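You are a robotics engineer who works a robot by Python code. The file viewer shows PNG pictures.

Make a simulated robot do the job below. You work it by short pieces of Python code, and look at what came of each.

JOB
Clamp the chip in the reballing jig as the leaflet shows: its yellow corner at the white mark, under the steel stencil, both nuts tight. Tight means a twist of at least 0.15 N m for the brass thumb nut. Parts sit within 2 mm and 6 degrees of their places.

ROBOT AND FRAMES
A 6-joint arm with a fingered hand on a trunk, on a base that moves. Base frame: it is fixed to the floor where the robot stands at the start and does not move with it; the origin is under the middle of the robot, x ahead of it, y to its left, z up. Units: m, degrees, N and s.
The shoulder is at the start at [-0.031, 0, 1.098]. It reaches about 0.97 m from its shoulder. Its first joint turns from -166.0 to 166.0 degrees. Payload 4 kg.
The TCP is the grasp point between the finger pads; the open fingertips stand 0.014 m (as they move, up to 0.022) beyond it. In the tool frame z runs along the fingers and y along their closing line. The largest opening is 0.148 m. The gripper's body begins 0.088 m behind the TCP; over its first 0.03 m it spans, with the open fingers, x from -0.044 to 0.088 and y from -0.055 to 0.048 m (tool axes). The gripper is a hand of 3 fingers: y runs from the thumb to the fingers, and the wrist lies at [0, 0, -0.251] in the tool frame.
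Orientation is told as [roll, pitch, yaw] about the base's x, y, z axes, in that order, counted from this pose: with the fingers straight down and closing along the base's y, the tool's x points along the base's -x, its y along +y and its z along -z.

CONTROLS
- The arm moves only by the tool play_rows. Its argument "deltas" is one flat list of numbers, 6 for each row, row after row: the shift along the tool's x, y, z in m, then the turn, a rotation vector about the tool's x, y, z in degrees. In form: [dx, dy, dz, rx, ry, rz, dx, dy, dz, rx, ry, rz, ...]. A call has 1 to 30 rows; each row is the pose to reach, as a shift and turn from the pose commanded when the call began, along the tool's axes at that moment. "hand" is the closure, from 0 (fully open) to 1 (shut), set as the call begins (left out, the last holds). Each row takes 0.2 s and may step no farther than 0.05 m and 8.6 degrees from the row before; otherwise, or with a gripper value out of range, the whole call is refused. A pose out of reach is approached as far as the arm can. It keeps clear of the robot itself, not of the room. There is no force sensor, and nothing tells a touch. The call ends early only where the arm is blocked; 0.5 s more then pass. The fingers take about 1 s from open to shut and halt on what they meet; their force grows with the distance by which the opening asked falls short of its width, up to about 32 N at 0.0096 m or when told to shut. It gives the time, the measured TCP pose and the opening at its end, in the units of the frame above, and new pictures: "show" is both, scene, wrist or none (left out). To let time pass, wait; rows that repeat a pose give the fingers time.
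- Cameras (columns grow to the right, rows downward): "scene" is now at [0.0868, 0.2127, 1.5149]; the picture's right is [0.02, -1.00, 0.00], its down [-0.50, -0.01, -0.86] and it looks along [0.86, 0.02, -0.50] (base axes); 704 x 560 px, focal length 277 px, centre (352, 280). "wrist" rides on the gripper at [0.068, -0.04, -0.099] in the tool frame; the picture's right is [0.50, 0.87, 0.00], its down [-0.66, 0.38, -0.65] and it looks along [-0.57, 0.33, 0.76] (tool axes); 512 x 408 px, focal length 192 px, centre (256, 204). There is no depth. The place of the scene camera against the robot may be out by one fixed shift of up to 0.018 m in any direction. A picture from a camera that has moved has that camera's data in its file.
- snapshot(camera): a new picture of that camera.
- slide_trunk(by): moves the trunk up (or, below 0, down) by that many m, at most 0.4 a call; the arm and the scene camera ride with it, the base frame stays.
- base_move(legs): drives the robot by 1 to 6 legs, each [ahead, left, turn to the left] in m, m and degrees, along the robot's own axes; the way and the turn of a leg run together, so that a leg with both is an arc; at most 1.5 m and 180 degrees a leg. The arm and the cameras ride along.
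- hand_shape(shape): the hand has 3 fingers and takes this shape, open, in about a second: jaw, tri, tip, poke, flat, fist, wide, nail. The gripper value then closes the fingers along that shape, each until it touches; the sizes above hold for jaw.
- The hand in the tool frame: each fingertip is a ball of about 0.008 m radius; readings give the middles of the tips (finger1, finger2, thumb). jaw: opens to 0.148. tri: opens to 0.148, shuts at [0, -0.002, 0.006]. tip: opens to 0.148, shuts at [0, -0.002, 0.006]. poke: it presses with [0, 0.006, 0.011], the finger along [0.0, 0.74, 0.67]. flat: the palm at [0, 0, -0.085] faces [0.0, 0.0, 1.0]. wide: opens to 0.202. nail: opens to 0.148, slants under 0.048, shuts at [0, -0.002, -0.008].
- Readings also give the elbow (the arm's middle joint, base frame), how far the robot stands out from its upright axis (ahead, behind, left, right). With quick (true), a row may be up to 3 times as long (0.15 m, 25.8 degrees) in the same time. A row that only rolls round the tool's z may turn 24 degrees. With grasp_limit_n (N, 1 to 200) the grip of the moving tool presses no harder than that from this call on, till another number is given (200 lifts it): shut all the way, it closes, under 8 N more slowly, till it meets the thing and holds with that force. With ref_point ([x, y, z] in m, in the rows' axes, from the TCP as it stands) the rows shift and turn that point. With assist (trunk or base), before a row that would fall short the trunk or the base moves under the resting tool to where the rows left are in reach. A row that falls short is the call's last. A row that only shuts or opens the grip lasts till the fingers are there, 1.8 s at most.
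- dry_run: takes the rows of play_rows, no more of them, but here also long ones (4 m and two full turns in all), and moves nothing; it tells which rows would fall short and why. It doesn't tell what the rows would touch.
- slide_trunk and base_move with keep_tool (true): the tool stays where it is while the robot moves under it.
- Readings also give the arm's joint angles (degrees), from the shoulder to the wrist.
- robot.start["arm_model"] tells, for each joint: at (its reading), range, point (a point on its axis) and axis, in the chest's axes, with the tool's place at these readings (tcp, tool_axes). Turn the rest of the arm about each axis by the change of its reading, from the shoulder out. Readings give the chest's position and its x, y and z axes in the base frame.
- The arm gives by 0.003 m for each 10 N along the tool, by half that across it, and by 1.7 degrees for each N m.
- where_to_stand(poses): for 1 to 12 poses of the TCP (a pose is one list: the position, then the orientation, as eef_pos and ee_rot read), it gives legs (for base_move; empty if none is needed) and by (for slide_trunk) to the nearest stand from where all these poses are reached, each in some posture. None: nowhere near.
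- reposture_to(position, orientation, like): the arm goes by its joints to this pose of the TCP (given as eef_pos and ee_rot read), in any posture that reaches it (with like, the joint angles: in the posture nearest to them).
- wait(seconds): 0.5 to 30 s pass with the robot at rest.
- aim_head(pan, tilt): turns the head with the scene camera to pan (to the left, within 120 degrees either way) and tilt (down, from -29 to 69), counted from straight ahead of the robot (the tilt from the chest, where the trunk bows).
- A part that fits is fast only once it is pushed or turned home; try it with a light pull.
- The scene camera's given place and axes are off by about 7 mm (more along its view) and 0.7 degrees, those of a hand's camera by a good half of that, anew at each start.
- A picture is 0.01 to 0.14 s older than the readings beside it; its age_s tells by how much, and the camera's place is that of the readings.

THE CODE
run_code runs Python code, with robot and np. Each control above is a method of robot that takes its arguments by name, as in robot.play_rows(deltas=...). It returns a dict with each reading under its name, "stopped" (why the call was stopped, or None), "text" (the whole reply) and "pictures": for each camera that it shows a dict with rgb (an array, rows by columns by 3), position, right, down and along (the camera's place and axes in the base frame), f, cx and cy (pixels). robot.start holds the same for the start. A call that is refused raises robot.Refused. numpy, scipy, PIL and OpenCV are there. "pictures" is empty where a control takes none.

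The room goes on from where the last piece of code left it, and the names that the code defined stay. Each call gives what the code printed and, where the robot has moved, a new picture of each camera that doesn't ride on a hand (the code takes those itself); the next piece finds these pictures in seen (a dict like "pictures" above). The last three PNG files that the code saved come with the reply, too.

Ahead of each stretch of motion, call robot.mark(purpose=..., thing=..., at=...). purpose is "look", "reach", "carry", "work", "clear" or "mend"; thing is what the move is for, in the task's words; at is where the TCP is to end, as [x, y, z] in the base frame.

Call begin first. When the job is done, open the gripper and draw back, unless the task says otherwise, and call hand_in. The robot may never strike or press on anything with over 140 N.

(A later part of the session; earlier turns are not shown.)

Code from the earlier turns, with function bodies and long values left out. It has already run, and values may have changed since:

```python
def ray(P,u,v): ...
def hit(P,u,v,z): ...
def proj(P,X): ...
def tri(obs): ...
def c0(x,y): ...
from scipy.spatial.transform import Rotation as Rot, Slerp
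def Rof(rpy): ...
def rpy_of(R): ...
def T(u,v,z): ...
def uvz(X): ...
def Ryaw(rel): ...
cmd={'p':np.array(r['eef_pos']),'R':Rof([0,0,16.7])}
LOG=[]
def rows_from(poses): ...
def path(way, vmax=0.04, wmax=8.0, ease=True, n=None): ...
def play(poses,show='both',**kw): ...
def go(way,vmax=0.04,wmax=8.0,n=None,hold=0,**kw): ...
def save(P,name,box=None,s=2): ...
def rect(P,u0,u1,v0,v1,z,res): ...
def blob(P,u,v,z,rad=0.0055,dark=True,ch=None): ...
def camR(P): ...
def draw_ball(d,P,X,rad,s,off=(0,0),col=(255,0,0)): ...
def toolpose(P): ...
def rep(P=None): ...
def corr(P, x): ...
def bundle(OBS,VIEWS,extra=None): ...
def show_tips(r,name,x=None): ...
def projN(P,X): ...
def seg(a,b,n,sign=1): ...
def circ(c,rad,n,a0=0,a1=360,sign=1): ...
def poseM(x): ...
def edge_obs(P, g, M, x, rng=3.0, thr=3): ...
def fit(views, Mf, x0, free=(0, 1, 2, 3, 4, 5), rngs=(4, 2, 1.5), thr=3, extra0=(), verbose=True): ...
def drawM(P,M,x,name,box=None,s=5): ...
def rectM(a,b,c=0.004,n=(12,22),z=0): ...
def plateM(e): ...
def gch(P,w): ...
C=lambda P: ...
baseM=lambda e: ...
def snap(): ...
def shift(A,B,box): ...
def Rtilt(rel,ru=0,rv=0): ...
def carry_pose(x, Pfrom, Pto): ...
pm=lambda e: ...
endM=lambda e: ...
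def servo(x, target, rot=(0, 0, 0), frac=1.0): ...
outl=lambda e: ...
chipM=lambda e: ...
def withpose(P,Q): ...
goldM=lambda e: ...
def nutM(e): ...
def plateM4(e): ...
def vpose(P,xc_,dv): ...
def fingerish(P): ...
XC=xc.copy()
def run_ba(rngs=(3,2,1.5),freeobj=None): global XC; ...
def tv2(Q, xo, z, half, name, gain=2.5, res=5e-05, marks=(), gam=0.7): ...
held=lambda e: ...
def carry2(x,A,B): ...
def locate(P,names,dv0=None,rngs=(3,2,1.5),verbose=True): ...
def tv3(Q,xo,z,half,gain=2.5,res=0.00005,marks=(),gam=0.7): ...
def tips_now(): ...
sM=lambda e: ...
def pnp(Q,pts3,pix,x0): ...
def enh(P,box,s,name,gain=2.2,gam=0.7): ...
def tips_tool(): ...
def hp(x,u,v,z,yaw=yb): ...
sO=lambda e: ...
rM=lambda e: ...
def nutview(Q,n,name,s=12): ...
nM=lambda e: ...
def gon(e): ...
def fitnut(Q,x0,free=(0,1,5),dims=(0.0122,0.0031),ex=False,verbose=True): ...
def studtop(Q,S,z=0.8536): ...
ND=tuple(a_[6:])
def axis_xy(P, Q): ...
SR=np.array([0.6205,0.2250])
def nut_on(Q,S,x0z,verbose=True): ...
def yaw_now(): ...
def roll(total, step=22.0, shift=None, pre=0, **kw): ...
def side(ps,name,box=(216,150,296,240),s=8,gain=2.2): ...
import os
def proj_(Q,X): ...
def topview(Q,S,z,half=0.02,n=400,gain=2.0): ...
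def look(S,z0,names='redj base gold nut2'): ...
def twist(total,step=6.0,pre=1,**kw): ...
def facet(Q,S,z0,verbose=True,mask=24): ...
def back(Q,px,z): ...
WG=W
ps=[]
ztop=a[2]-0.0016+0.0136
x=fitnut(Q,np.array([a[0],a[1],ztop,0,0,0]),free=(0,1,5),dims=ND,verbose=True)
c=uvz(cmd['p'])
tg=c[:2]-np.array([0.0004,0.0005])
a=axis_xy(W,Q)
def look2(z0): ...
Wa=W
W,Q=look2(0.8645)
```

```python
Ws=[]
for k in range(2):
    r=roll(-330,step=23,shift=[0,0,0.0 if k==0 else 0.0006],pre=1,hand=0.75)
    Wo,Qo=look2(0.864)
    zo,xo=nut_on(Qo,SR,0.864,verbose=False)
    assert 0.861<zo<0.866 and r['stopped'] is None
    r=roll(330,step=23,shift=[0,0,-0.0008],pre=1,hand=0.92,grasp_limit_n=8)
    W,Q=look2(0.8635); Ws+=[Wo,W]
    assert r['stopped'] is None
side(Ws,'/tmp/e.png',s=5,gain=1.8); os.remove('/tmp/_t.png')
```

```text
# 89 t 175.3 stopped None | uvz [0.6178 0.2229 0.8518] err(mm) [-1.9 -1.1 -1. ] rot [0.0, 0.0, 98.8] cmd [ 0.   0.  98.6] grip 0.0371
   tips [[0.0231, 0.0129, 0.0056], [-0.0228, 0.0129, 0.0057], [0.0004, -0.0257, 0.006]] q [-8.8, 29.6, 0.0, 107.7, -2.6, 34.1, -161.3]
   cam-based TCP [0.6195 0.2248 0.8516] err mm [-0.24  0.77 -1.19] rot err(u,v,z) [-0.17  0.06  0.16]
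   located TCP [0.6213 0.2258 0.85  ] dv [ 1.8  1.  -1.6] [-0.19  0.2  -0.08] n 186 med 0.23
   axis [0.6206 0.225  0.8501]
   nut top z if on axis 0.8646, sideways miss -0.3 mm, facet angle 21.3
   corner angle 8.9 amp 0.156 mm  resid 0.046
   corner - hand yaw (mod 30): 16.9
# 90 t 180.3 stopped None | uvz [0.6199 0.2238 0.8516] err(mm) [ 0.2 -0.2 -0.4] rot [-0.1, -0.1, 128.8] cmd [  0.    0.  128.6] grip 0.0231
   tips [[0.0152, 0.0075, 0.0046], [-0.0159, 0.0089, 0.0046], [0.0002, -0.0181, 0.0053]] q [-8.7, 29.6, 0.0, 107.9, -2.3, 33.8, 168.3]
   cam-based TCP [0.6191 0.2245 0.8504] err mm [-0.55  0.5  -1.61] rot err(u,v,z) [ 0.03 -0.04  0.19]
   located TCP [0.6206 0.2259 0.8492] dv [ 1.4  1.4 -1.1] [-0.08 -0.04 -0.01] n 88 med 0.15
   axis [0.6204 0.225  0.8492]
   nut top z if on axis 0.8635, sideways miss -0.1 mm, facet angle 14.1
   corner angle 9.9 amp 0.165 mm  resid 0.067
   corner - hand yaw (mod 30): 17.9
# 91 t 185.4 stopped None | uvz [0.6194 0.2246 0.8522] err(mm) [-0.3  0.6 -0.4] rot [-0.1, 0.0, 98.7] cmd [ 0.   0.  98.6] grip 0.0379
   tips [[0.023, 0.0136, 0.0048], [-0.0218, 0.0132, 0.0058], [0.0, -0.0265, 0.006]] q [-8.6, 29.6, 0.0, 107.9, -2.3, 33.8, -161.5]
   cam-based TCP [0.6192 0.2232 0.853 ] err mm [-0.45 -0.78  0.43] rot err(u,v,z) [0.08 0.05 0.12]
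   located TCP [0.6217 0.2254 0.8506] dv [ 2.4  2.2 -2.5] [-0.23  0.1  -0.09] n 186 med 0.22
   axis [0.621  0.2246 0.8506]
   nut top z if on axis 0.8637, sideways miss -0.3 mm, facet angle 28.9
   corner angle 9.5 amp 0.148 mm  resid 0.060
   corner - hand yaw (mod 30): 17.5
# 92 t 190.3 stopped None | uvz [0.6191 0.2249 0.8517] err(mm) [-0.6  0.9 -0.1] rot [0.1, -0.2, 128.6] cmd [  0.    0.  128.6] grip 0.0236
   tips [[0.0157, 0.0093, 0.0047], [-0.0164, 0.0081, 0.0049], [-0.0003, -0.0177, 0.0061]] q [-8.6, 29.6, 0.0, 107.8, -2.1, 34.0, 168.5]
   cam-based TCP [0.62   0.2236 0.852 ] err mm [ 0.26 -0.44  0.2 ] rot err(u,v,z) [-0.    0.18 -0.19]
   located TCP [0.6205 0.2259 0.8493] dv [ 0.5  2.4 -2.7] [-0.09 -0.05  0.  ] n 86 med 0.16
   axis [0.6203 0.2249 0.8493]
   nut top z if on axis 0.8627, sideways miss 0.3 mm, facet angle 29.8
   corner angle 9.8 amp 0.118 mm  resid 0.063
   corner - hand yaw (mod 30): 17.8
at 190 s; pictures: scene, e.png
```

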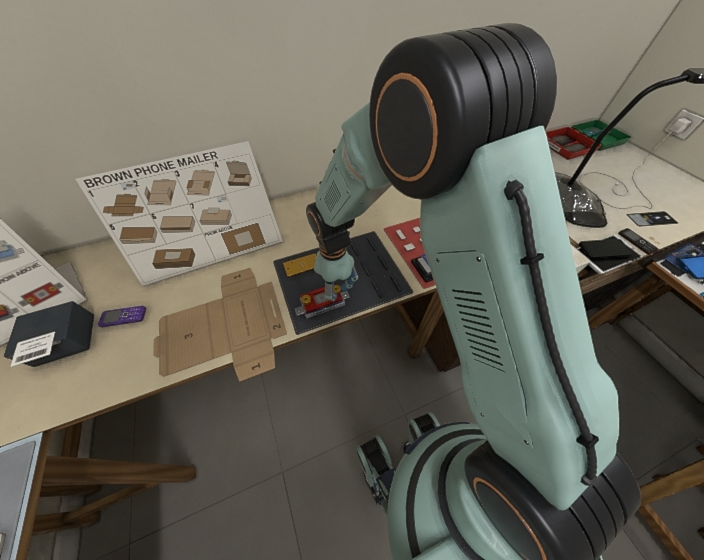

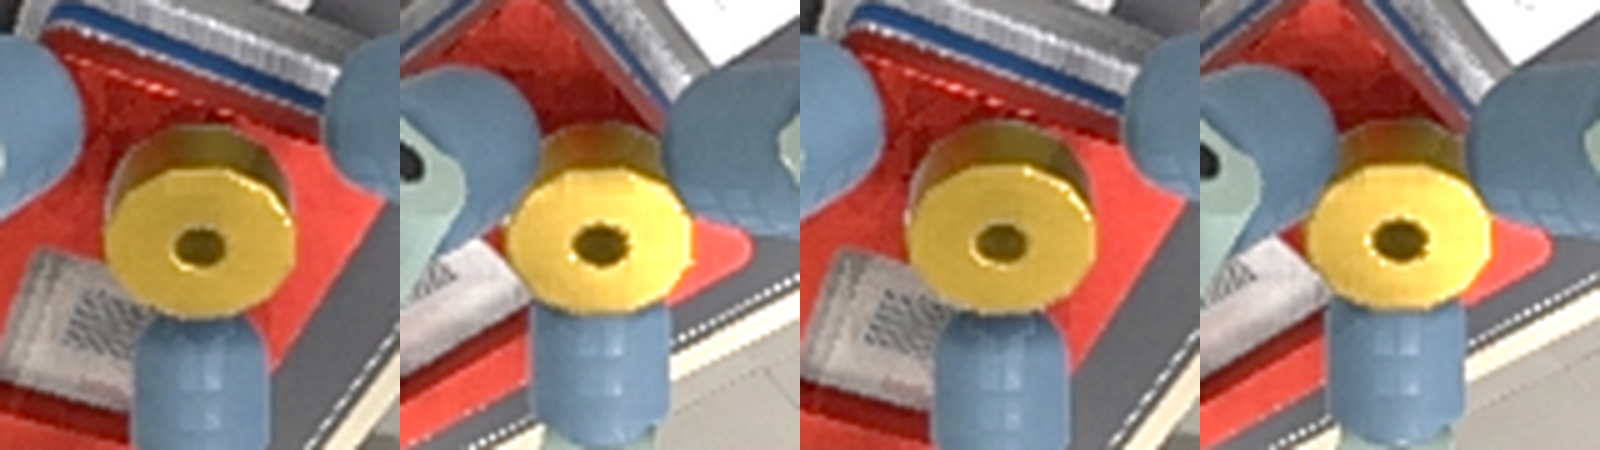

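```python
r=roll(-330,step=23,shift=[0,0,0.0007],pre=1,hand=0.75)
Wo,Qo=look2(0.863)
r=roll(330,step=23,shift=[0,0,-0.0008],pre=1,hand=0.92,grasp_limit_n=8)
W,Q=look2(0.862)
side([Wo,W],'/tmp/e.png',s=8,gain=1.8); os.remove('/tmp/_t.png')
```

```text
# 93 t 195.3 stopped None | uvz [0.6194 0.2248 0.8526] err(mm) [-0.3  0.8  0.1] rot [-0.2, 0.0, 98.6] cmd [ 0.   0.  98.6] grip 0.0387
   tips [[0.0231, 0.0131, 0.0059], [-0.0226, 0.0132, 0.0057], [-0.0005, -0.0256, 0.0048]] q [-8.7, 29.5, 0.0, 107.9, -2.6, 33.7, -161.1]
   cam-based TCP [0.6188 0.2247 0.8524] err mm [-0.87  0.68 -0.14] rot err(u,v,z) [-0.11 -0.2   0.04]
   located TCP [0.6217 0.2256 0.8508] dv [ 2.9  1.  -1.5] [-0.19  0.15 -0.14] n 188 med 0.24
   axis [0.621  0.2249 0.8508]
   nut top z if on axis 0.8627, sideways miss -0.2 mm, facet angle 18.1
   corner angle 8.6 amp 0.152 mm  resid 0.044
   corner - hand yaw (mod 30): 16.6
# 94 t 199.6 stopped None | uvz [0.6205 0.224  0.8491] err(mm) [ 0.8 -0.  -2.6] rot [-0.1, -0.3, 128.3] cmd [  0.    0.  128.6] grip 0.0242
   tips [[0.0166, 0.0081, 0.0057], [-0.0165, 0.0081, 0.0064], [0.0008, -0.018, 0.0049]] q [-8.6, 29.8, 0.0, 107.8, -2.1, 33.8, 168.6]
   cam-based TCP [0.6194 0.2238 0.849 ] err mm [-0.26 -0.17 -2.73] rot err(u,v,z) [ 0.06  0.1  -0.24]
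   located TCP [0.6207 0.2259 0.8487] dv [ 1.3  2.1 -0.3] [-0.11  0.01  0.07] n 88 med 0.18
   axis [0.6205 0.2249 0.8487]
   nut top z if on axis 0.8617, sideways miss -0.0 mm, facet angle 10.8
   corner angle 8.8 amp 0.183 mm  resid 0.062
   corner - hand yaw (mod 30): 16.8
at 200 s; pictures: scene, e.png
```

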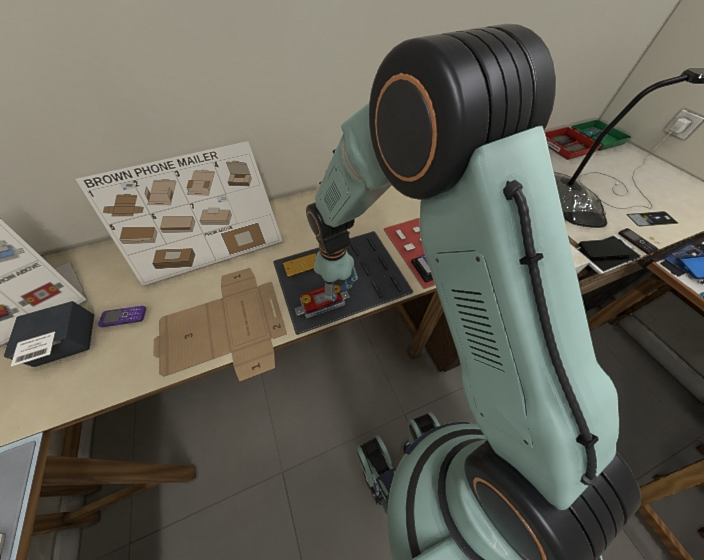

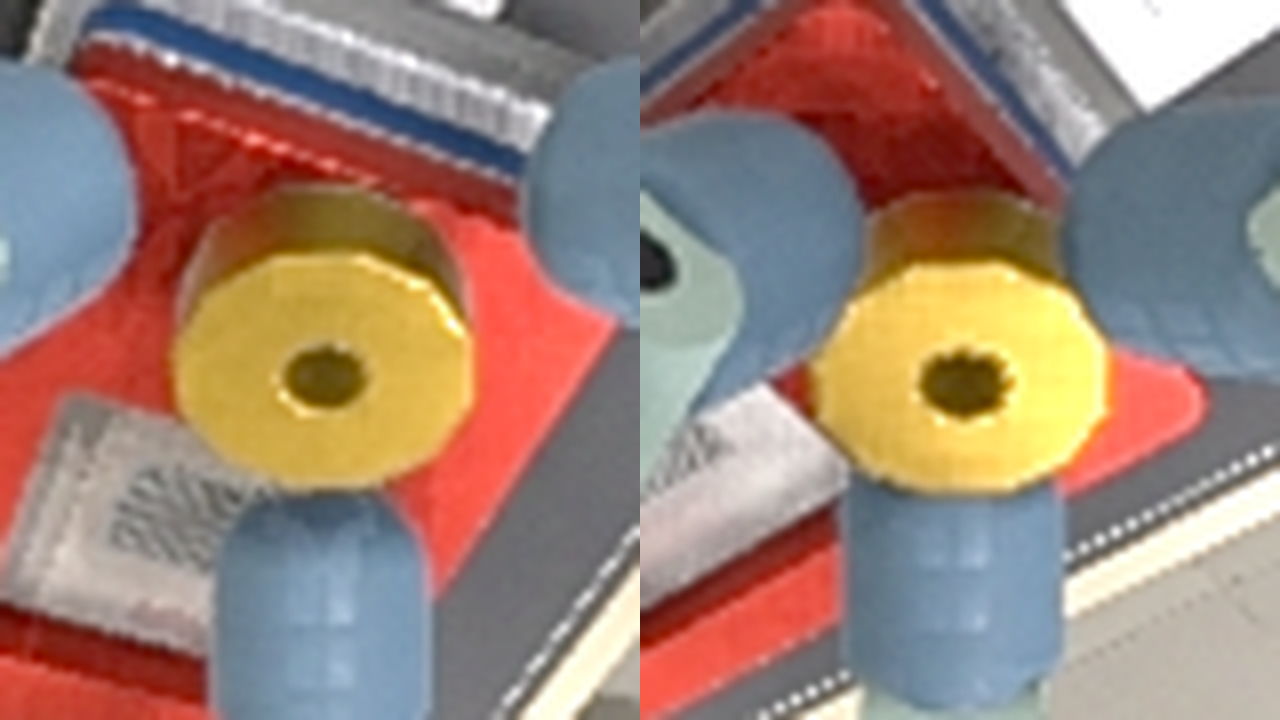

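```python
def state(z0=0.8615,S=SR):
    W=snap(); t,R=toolpose(W); Q=locate(W,'redj base gold')
    D=camR(Q)@camR(corr(W,XC)).T
    lag=uvz(Rot.from_matrix(D@R@cmd['R'].T).as_rotvec(degrees=True))[2]
    z,_=nut_on(Q,S,z0,verbose=False); ph=facet(Q,S,z0,verbose=False); ch=(ph-yaw_now())%30
    print('   => top %.4f corner %.1f corner-hand %.1f wrist lag %.2f (reading %.2f) axis'%(z,ph,ch,lag,(LOG[-1]['ee_rot'][2]-rpy_of(cmd['R'])[2]+180)%360-180),axis_xy(W,Q))
    return W,Q,ch,lag
r=roll(-330,step=23,shift=[0,0,0.0008],pre=1,hand=0.75)
Wo,Qo,ch0,_=state()
r=roll(110,step=23,shift=[0,0,-0.0007],pre=1,hand=0.95,grasp_limit_n=20)
W,Q,ch,lag=state()
side([Wo,W],'/tmp/e.png',s=8,gain=1.6); os.remove('/tmp/_t.png')
```

```text
# 95 t 204.0 stopped None | uvz [0.6193 0.2234 0.8521] err(mm) [-0.4 -0.6 -0.4] rot [-0.2, 0.2, 98.9] cmd [ 0.   0.  98.6] grip 0.0366
   tips [[0.0226, 0.013, 0.0057], [-0.0237, 0.0126, 0.0047], [-0.0006, -0.0261, 0.0068]] q [-8.9, 29.5, 0.0, 107.9, -3.0, 33.7, -160.9]
   located TCP [0.6191 0.2222 0.8528] dv [ 0.5 -0.7  1.8] [-0.06  0.13 -0.2 ] n 95 med 0.26
   => top 0.8614 corner 10.0 corner-hand 18.0 wrist lag 0.10 (reading 0.30) axis [0.6185 0.2215 0.8528]
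# 96 t 206.6 stopped None | uvz [0.6201 0.224  0.8511] err(mm) [ 0.4 -0.  -0.7] rot [-0.2, -0.1, -11.3] cmd [  0.    0.  -11.4] grip 0.0169
   tips [[0.0157, 0.0086, 0.0061], [-0.015, 0.0094, 0.0065], [-0.0002, -0.0155, 0.0053]] q [-8.8, 29.7, 0.0, 107.9, -2.9, 33.8, -50.9]
   located TCP [0.621  0.2236 0.8489] dv [ 2.9 -0.6 -1.6] [-0.03  0.19  0.17] n 156 med 0.21
   => top 0.8616 corner 18.2 corner-hand 16.2 wrist lag 0.26 (reading 0.10) axis [0.6205 0.2245 0.8489]
at 207 s; pictures: scene, e.png
```

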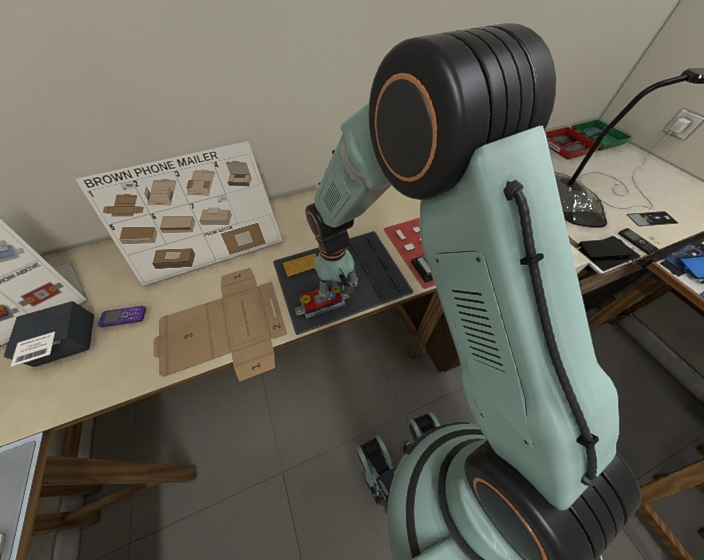

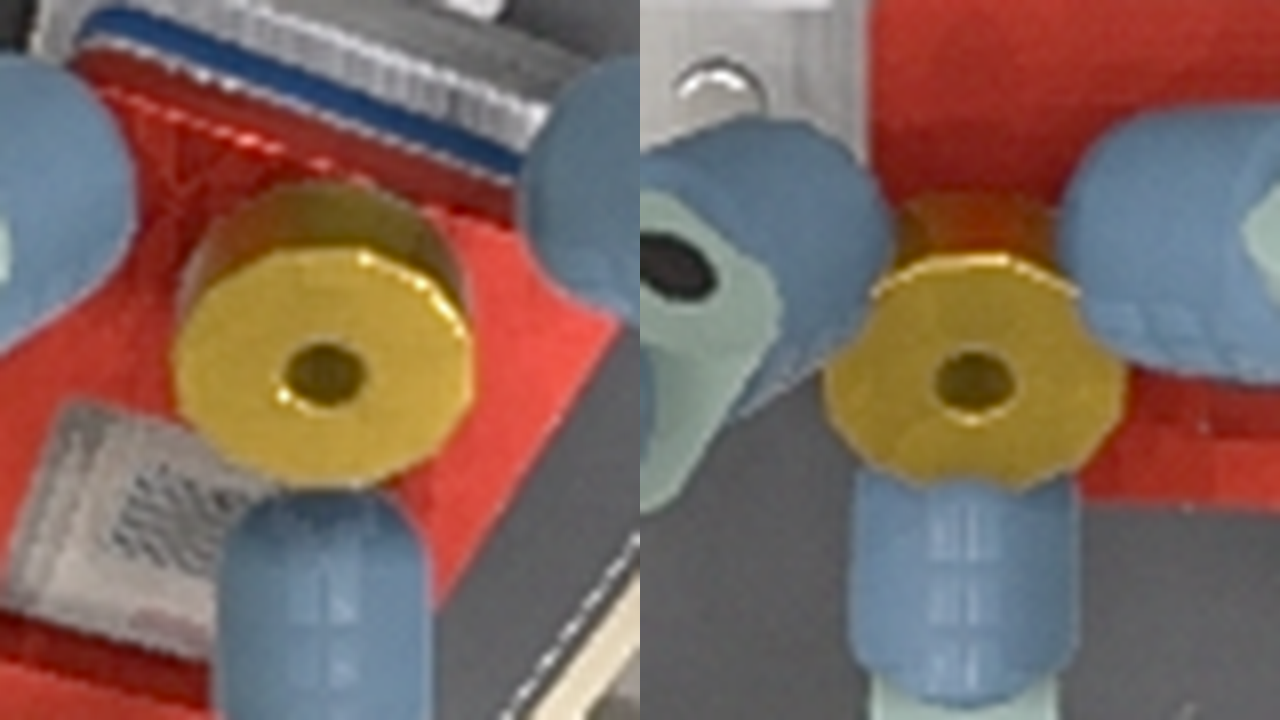

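```python
chb=ch; Ws=[W]
for k in range(4):
    r=twist(40,pre=0,step=10)
    W,Q,ch,lag=state(); Ws.append(W)
    f=np.array(r['fingertips']); a1=np.degrees(np.arctan2(f[0,1],f[0,0])); a2=np.degrees(np.arctan2(f[1,1],f[1,0]))%360
    print('   finger angles %.1f %.1f'%(a1,a2))
    if abs((ch-chb+15)%30-15)>4 or lag>0.42 or abs(a1+a2-177)>7 or r['stopped']: break
side(Ws,'/tmp/e.png',s=6 if len(Ws)<4 else 4,gain=1.6); os.remove('/tmp/_t.png')
```

```text
# 97 t 207.8 stopped None | uvz [0.6197 0.2243 0.8511] err(mm) [ 0.   0.3 -0.7] rot [0.0, 0.0, -51.4] cmd [  0.    0.  -51.4] grip 0.016
   tips [[0.0135, 0.0075, 0.0051], [-0.0137, 0.0082, 0.0046], [0.0007, -0.0136, 0.0058]] q [-8.7, 29.6, 0.0, 108.0, -2.4, 33.6, -11.2]
   located TCP [0.6195 0.2233 0.8497] dv [ 1.2 -1.  -0.7] [0.03 0.23 0.06] n 174 med 0.16
   => top 0.8620 corner 9.4 corner-hand 17.4 wrist lag -0.08 (reading 0.00) axis [0.6197 0.2243 0.8497]
   finger angles 29.1 149.1
# 98 t 209.2 stopped None | uvz [0.6197 0.2241 0.851 ] err(mm) [ 0.   0.1 -0.8] rot [-0.3, 0.0, -91.5] cmd [  0.    0.  -91.4] grip 0.016
   tips [[0.0146, 0.0065, 0.0052], [-0.0137, 0.0082, 0.0051], [0.0007, -0.0136, 0.0058]] q [-8.6, 29.7, 0.0, 107.8, -2.2, 34.0, 28.6]
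   located TCP [0.6193 0.2234 0.8496] dv [-0.4 -1.6 -0.7] [0.04 0.02 0.22] n 158 med 0.16
   => top 0.8614 corner 4.8 corner-hand 22.8 wrist lag 0.12 (reading -0.10) axis [0.62   0.224  0.8496]
   finger angles 24.0 149.1
at 209 s; pictures: scene, e.png
```

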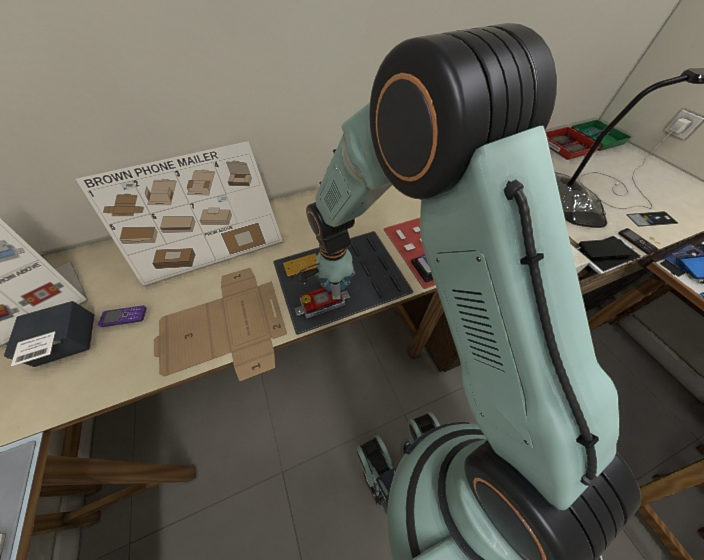

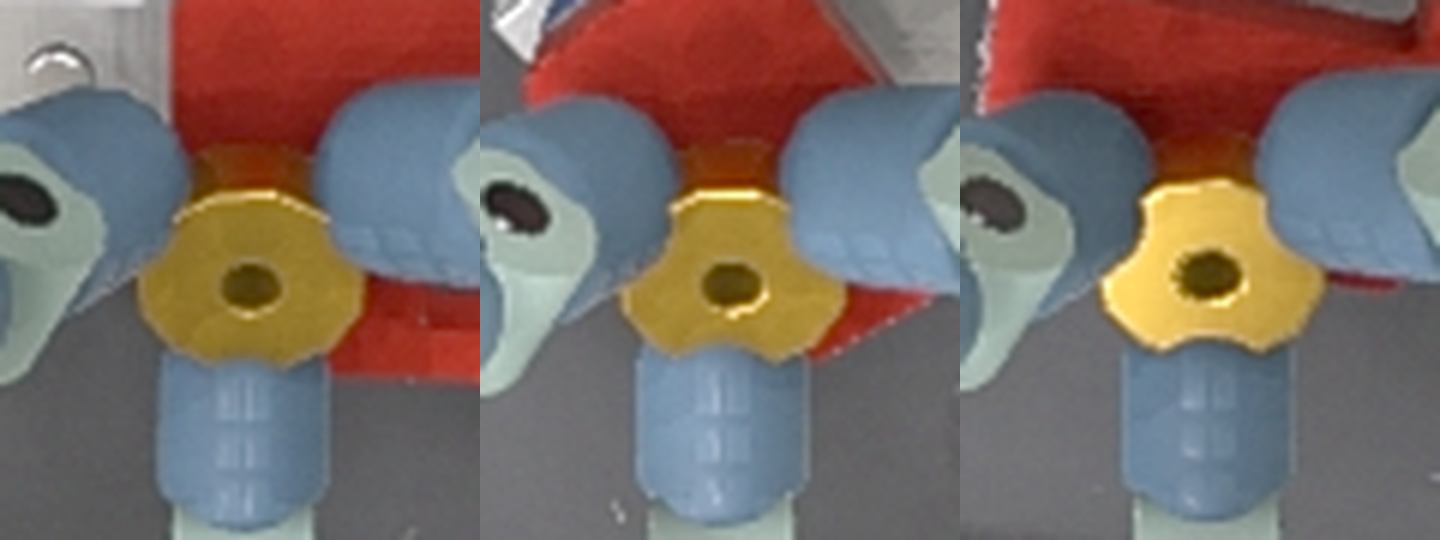

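```python
Wa=W
r=twist(22,pre=0,step=5.5)
W,Q,ch,lag=state()
side([Wa,W],'/tmp/e.png',s=8,gain=1.6); os.remove('/tmp/_t.png')
```

```text
# 99 t 210.4 stopped None | uvz [0.6197 0.2243 0.8512] err(mm) [ 0.   0.3 -0.6] rot [-0.2, -0.1, -113.3] cmd [   0.     0.  -113.4] grip 0.0156
   tips [[0.0152, 0.0064, 0.0052], [-0.0115, 0.0084, 0.0054], [0.0007, -0.0136, 0.0058]] q [-8.6, 29.7, 0.0, 107.8, -2.2, 34.1, 50.2]
   located TCP [0.6185 0.2242 0.8494] dv [0.4 1.2 0. ] [ 0.09 -0.03  0.36] n 142 med 0.21
   => top 0.8611 corner 16.0 corner-hand 26.0 wrist lag 0.64 (reading 0.10) axis [0.6195 0.2245 0.8494]
at 210 s; pictures: scene, e.png
```

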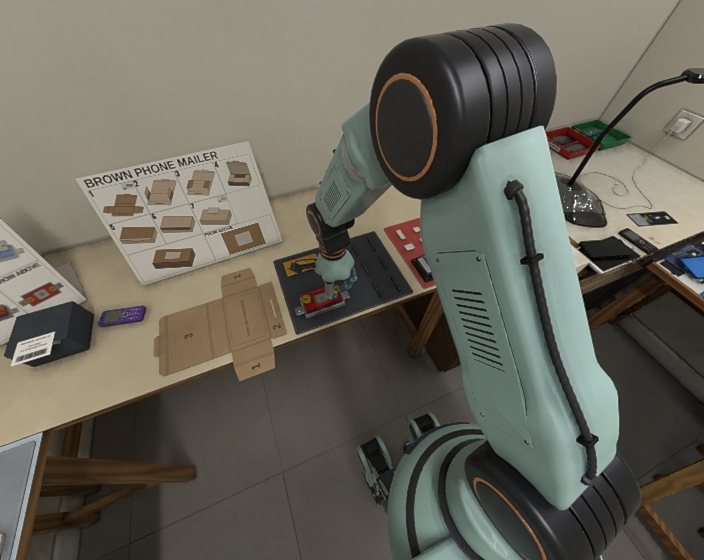

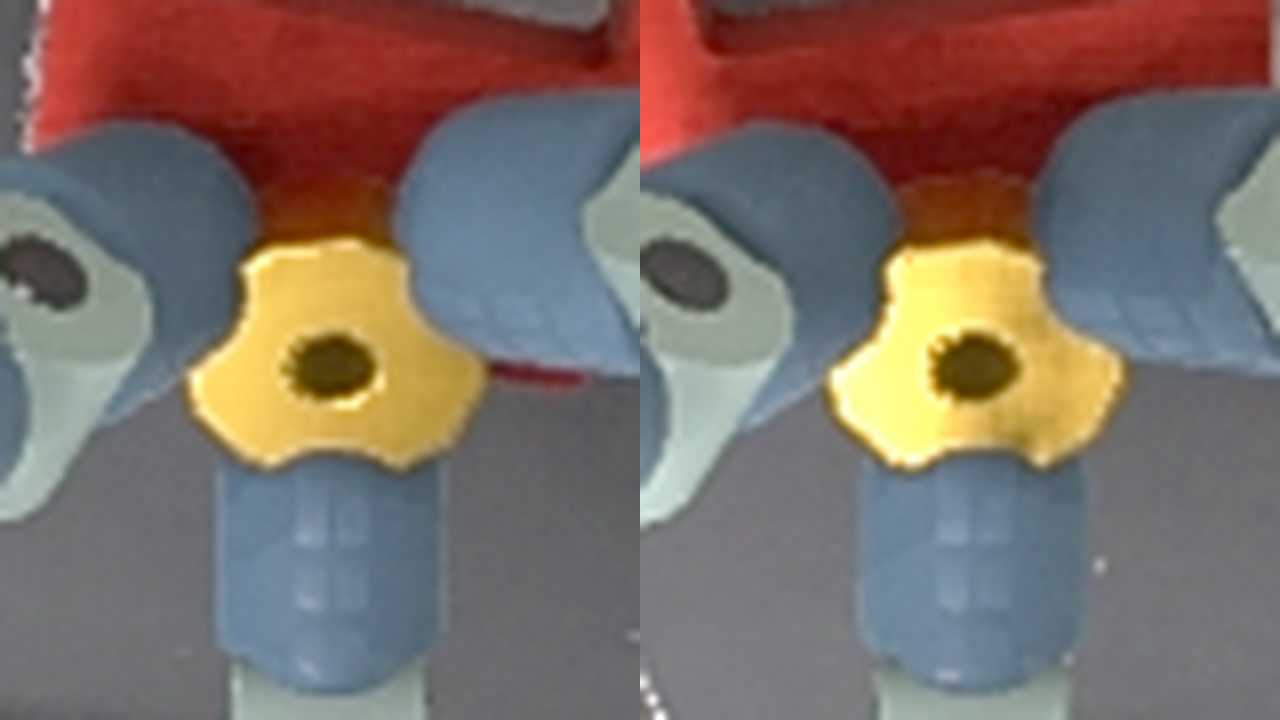

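```python
Wa=W
r=twist(22,pre=0,step=5.5)
W,Q,ch,lag=state()
side([Wa,W],'/tmp/e.png',s=8,gain=1.6); os.remove('/tmp/_t.png')
```

```text
# 100 t 211.7 stopped None | uvz [0.6184 0.2241 0.8506] err(mm) [-1.3  0.1 -1.2] rot [0.0, 0.0, -135.1] cmd [   0.     0.  -135.4] grip 0.0157
   tips [[0.0152, 0.0064, 0.0052], [-0.0115, 0.0084, 0.0054], [0.0007, -0.0136, 0.0058]] q [-8.7, 29.7, 0.0, 107.9, -2.4, 33.8, 72.5]
   located TCP [0.6187 0.2251 0.8495] dv [-0.  -0.2 -0.8] [-0.02 -0.1  -0.01] n 109 med 0.15
   => top 0.8611 corner 25.5 corner-hand 27.5 wrist lag 0.26 (reading 0.30) axis [0.6197 0.225  0.8495]
at 212 s; pictures: scene, e.png
```

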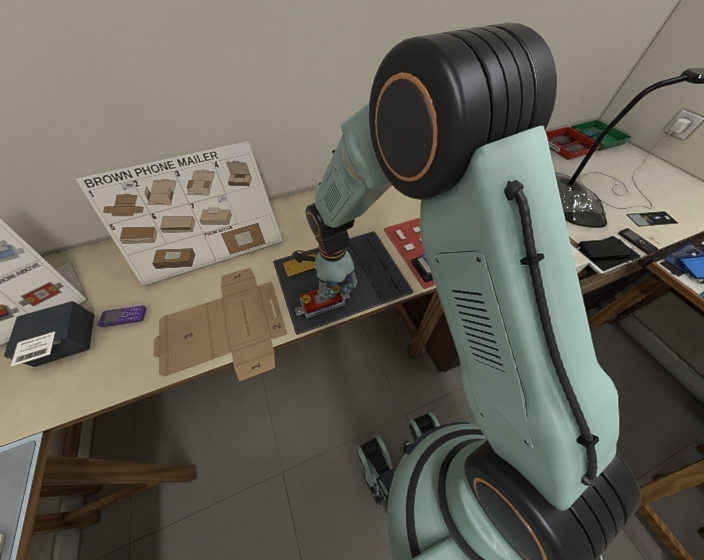

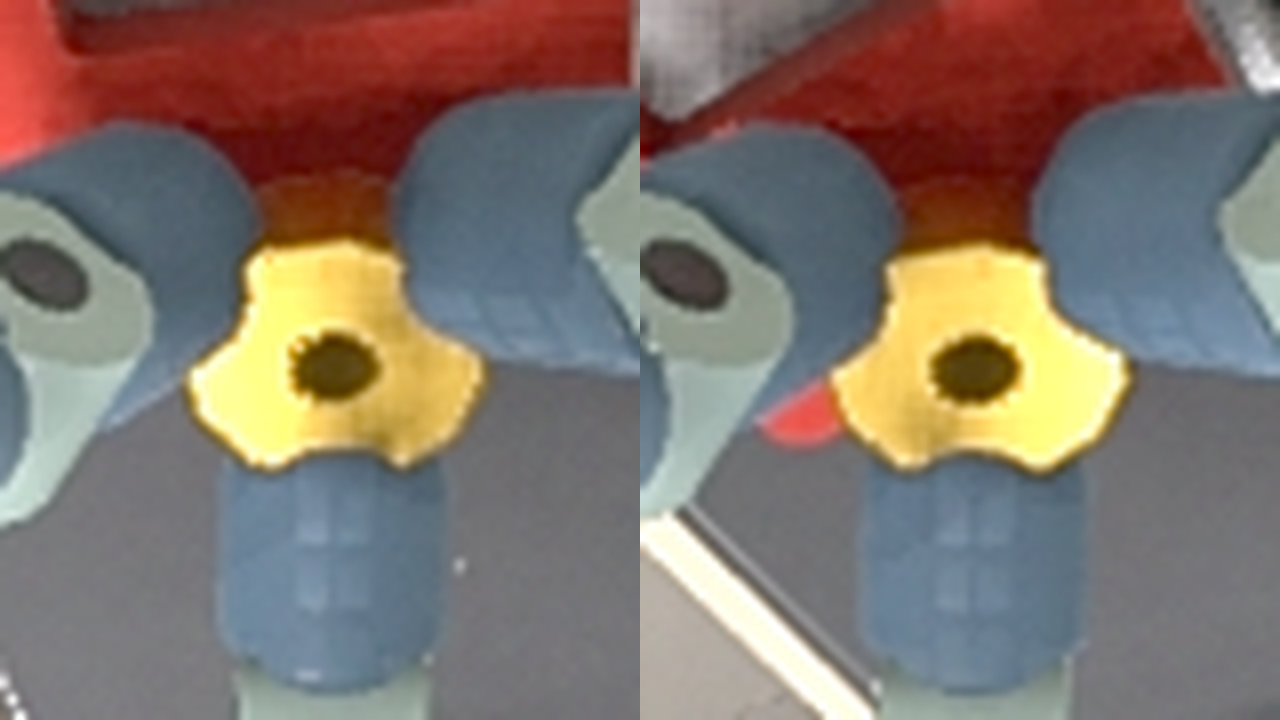

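```python
Wa=W
r=twist(25,pre=0,step=6.3)
W,Q,ch,lag=state()
side([Wa,W],'/tmp/e.png',s=8,gain=1.6); os.remove('/tmp/_t.png')
```

```text
# 101 t 212.9 stopped None | uvz [0.6217 0.2309 0.8512] err(mm) [ 2.   6.9 -0.6] rot [-0.1, 0.3, -160.6] cmd [   0.     0.  -160.4] grip 0.0129
   tips [[0.0124, 0.0013, 0.0034], [-0.0091, -0.0102, -0.0012], [-0.0001, -0.0095, 0.0028]] q [-9.1, 29.7, 0.0, 107.5, -2.3, 33.7, 98.1]
   located TCP [0.6221 0.2311 0.85  ] dv [-0.1  0.1 -1.6] [0.04 0.02 0.16] n 93 med 0.23
   => top 0.8612 corner 19.2 corner-hand 16.2 wrist lag 0.03 (reading -0.20) axis [0.6229 0.2306 0.85  ]
at 213 s; pictures: scene, e.png
```

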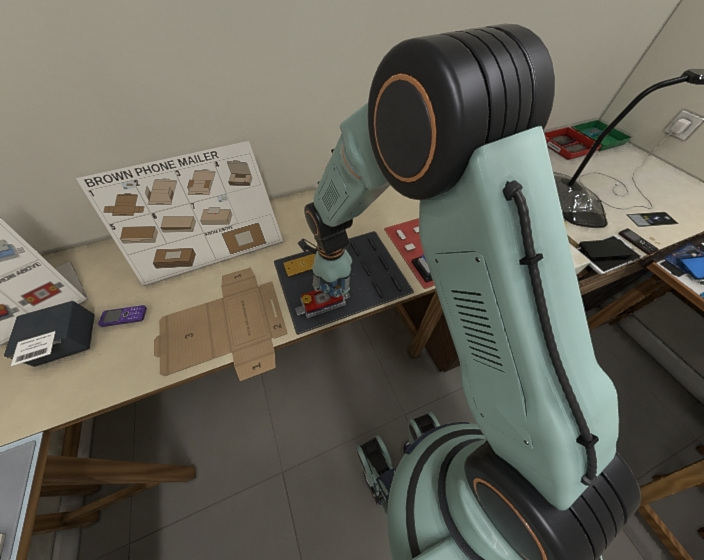

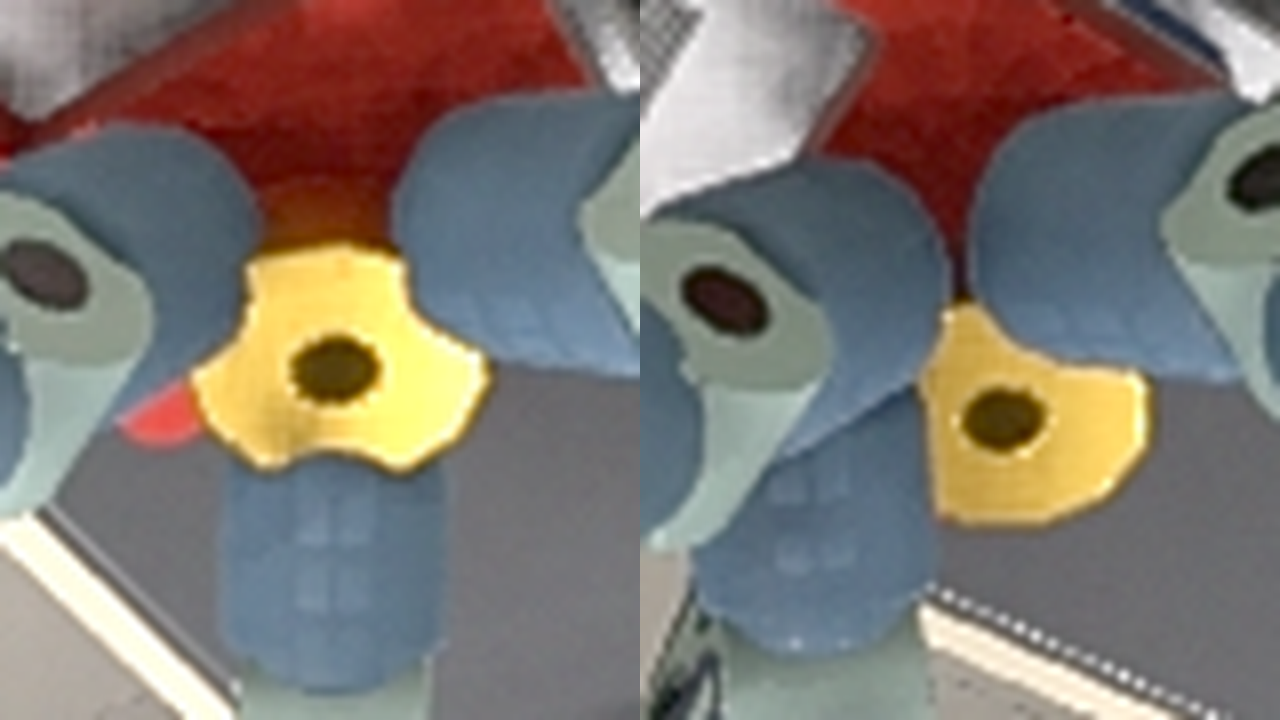

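```python
Wa=W
robot.mark(purpose='mend',thing='second nut',at=[float(v) for v in cmd['p']])
r=play([(cmd['p'],cmd['R'])],show=None,hand=0.75)
W,Q,ch,lag=state()
side([Wa,W],'/tmp/e.png',s=8,gain=1.6); os.remove('/tmp/_t.png'); save(W,'/tmp/w.png')
```

```text
# 102 t 214.3 stopped None | uvz [0.6194 0.2223 0.8529] err(mm) [-0.3 -1.7  1.1] rot [0.1, 0.2, -160.5] cmd [   0.     0.  -160.4] grip 0.0378
   tips [[0.0224, 0.0142, 0.006], [-0.0239, 0.0142, 0.0061], [0.0004, -0.0265, 0.0059]] q [-8.7, 29.6, 0.0, 107.9, -2.7, 33.7, 98.1]
   located TCP [0.62   0.2243 0.8499] dv [-0.5 -0.3 -1.5] [ 0.03 -0.02  0.04] n 103 med 0.16
   => top 0.8611 corner 20.1 corner-hand 17.1 wrist lag -0.06 (reading -0.10) axis [0.6208 0.2238 0.8499]
at 214 s; pictures: scene, e.png, w.png
```

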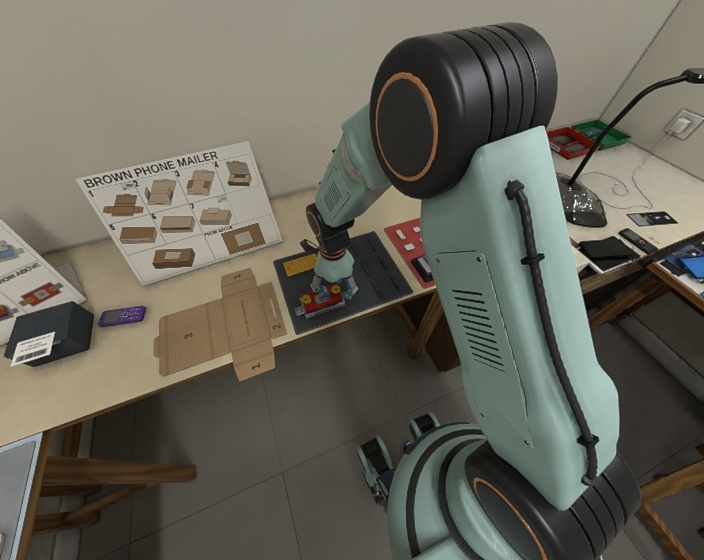

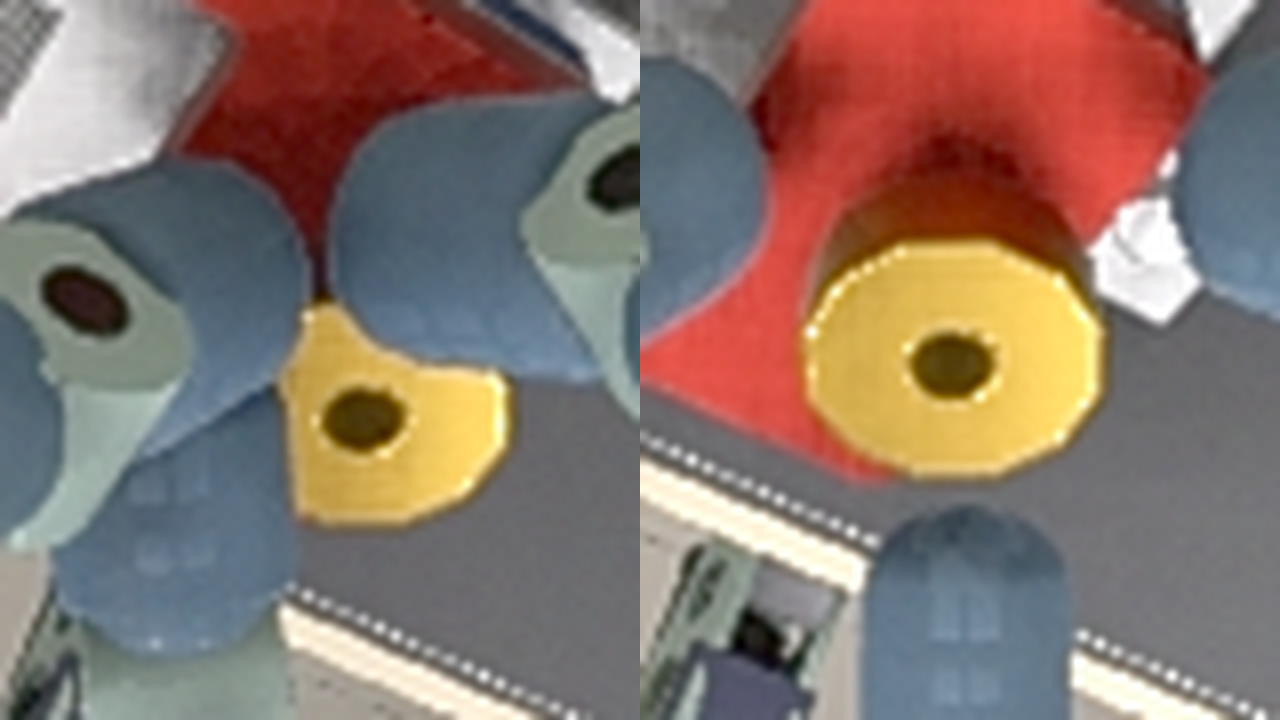

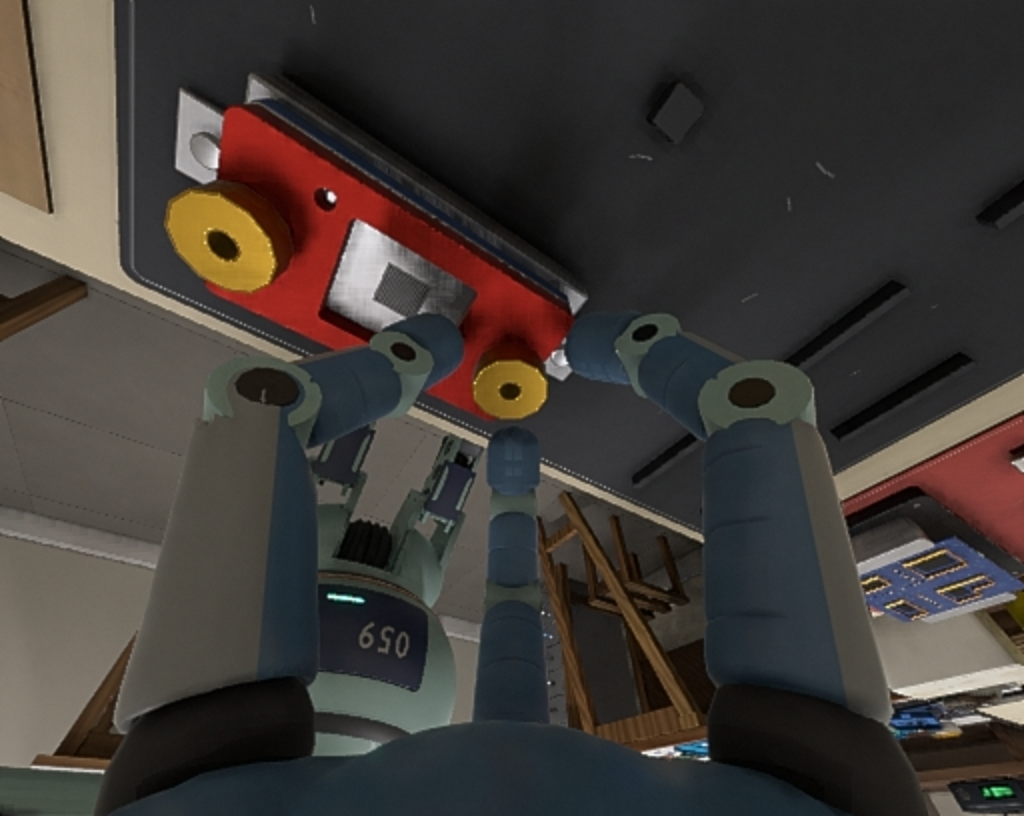

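```python
Wa=W
robot.mark(purpose='work',thing='second nut',at=[float(v) for v in cmd['p']])
c=uvz(cmd['p']); p=T(c[0]-0.0001,c[1]+0.0007,c[2]-0.0010); y=yaw_now()
r=play([(p,cmd['R'])],show=None)
r=twist(14,pre=1,step=3.5,hand=0.95,grasp_limit_n=24)
W,Q,ch,lag=state()
side([Wa,W],'/tmp/e.png',s=8,gain=1.6); os.remove('/tmp/_t.png')
```

```text
# 103 t 214.7 stopped None | uvz [0.6187 0.2263 0.8495] err(mm) [-0.9  1.6 -1.3] rot [0.1, 0.2, -160.5] cmd [   0.     0.  -160.4] grip 0.0371
   tips [[0.0224, 0.0142, 0.006], [-0.0239, 0.0142, 0.0061], [0.0004, -0.0265, 0.0059]] q [-8.9, 29.7, 0.0, 108.0, -2.8, 33.5, 98.3]
# 104 t 216.6 stopped None | uvz [0.6182 0.2257 0.8491] err(mm) [-1.4  1.  -1.7] rot [0.0, -0.3, -174.3] cmd [   0.     0.  -174.4] grip 0.0201
   tips [[0.0145, 0.0031, 0.0038], [-0.0102, 0.0092, 0.003], [0.0003, -0.0127, 0.0043]] q [-8.8, 29.9, 0.0, 107.9, -2.6, 33.7, 111.8]
   located TCP [0.618  0.2267 0.8463] dv [ 0.6  1.3 -1.4] [-0.05  0.11 -0.03] n 94 med 0.21
   => top 0.8604 corner 17.8 corner-hand 28.8 wrist lag 0.12 (reading 0.10) axis [0.6187 0.226  0.8463]
at 217 s; pictures: scene, e.png
```

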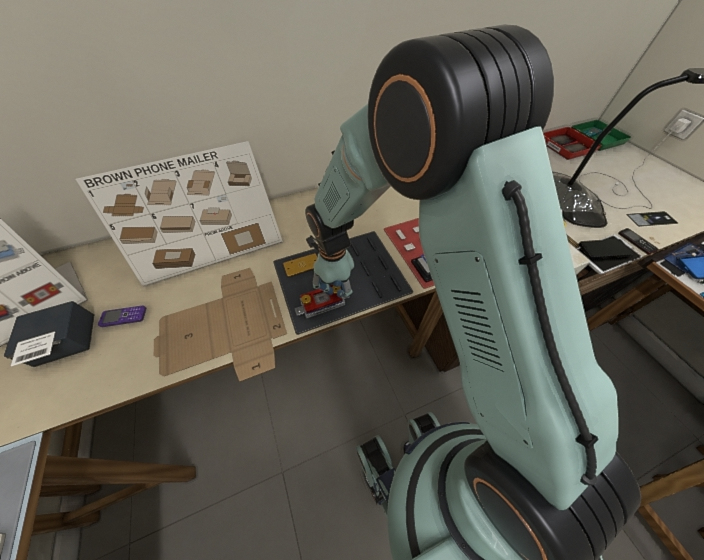

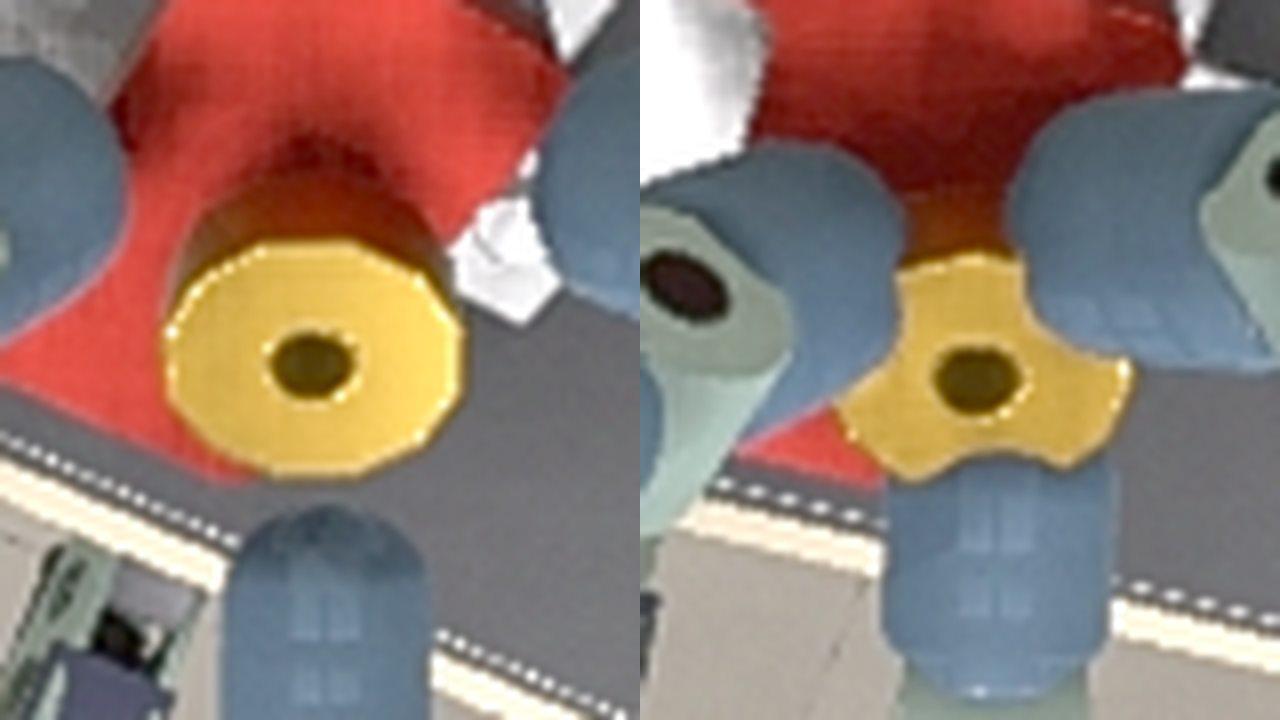

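```python
Wa=W
r=twist(10,pre=0,step=3.4)
W,Q,ch,lag=state()
side([Wa,W],'/tmp/e.png',s=8,gain=1.6); os.remove('/tmp/_t.png')
```

```text
# 105 t 217.5 stopped None | uvz [0.62   0.2245 0.8504] err(mm) [ 0.4 -0.2 -0.4] rot [0.1, -0.2, 176.0] cmd [  0.    0.  175.6] grip 0.0197
   tips [[0.013, 0.0034, 0.0036], [-0.0111, 0.0113, 0.0038], [-0.0001, -0.0138, 0.0032]] q [-8.7, 29.9, 0.0, 107.6, -2.2, 33.8, 121.0]
   located TCP [0.6201 0.226  0.8481] dv [-0.9  1.3 -0.2] [0.11 0.03 0.19] n 96 med 0.31
   => top 0.8623 corner 19.0 corner-hand 10.0 wrist lag 0.63 (reading 0.40) axis [0.6207 0.2252 0.8481]
at 217 s; pictures: scene, e.png
```

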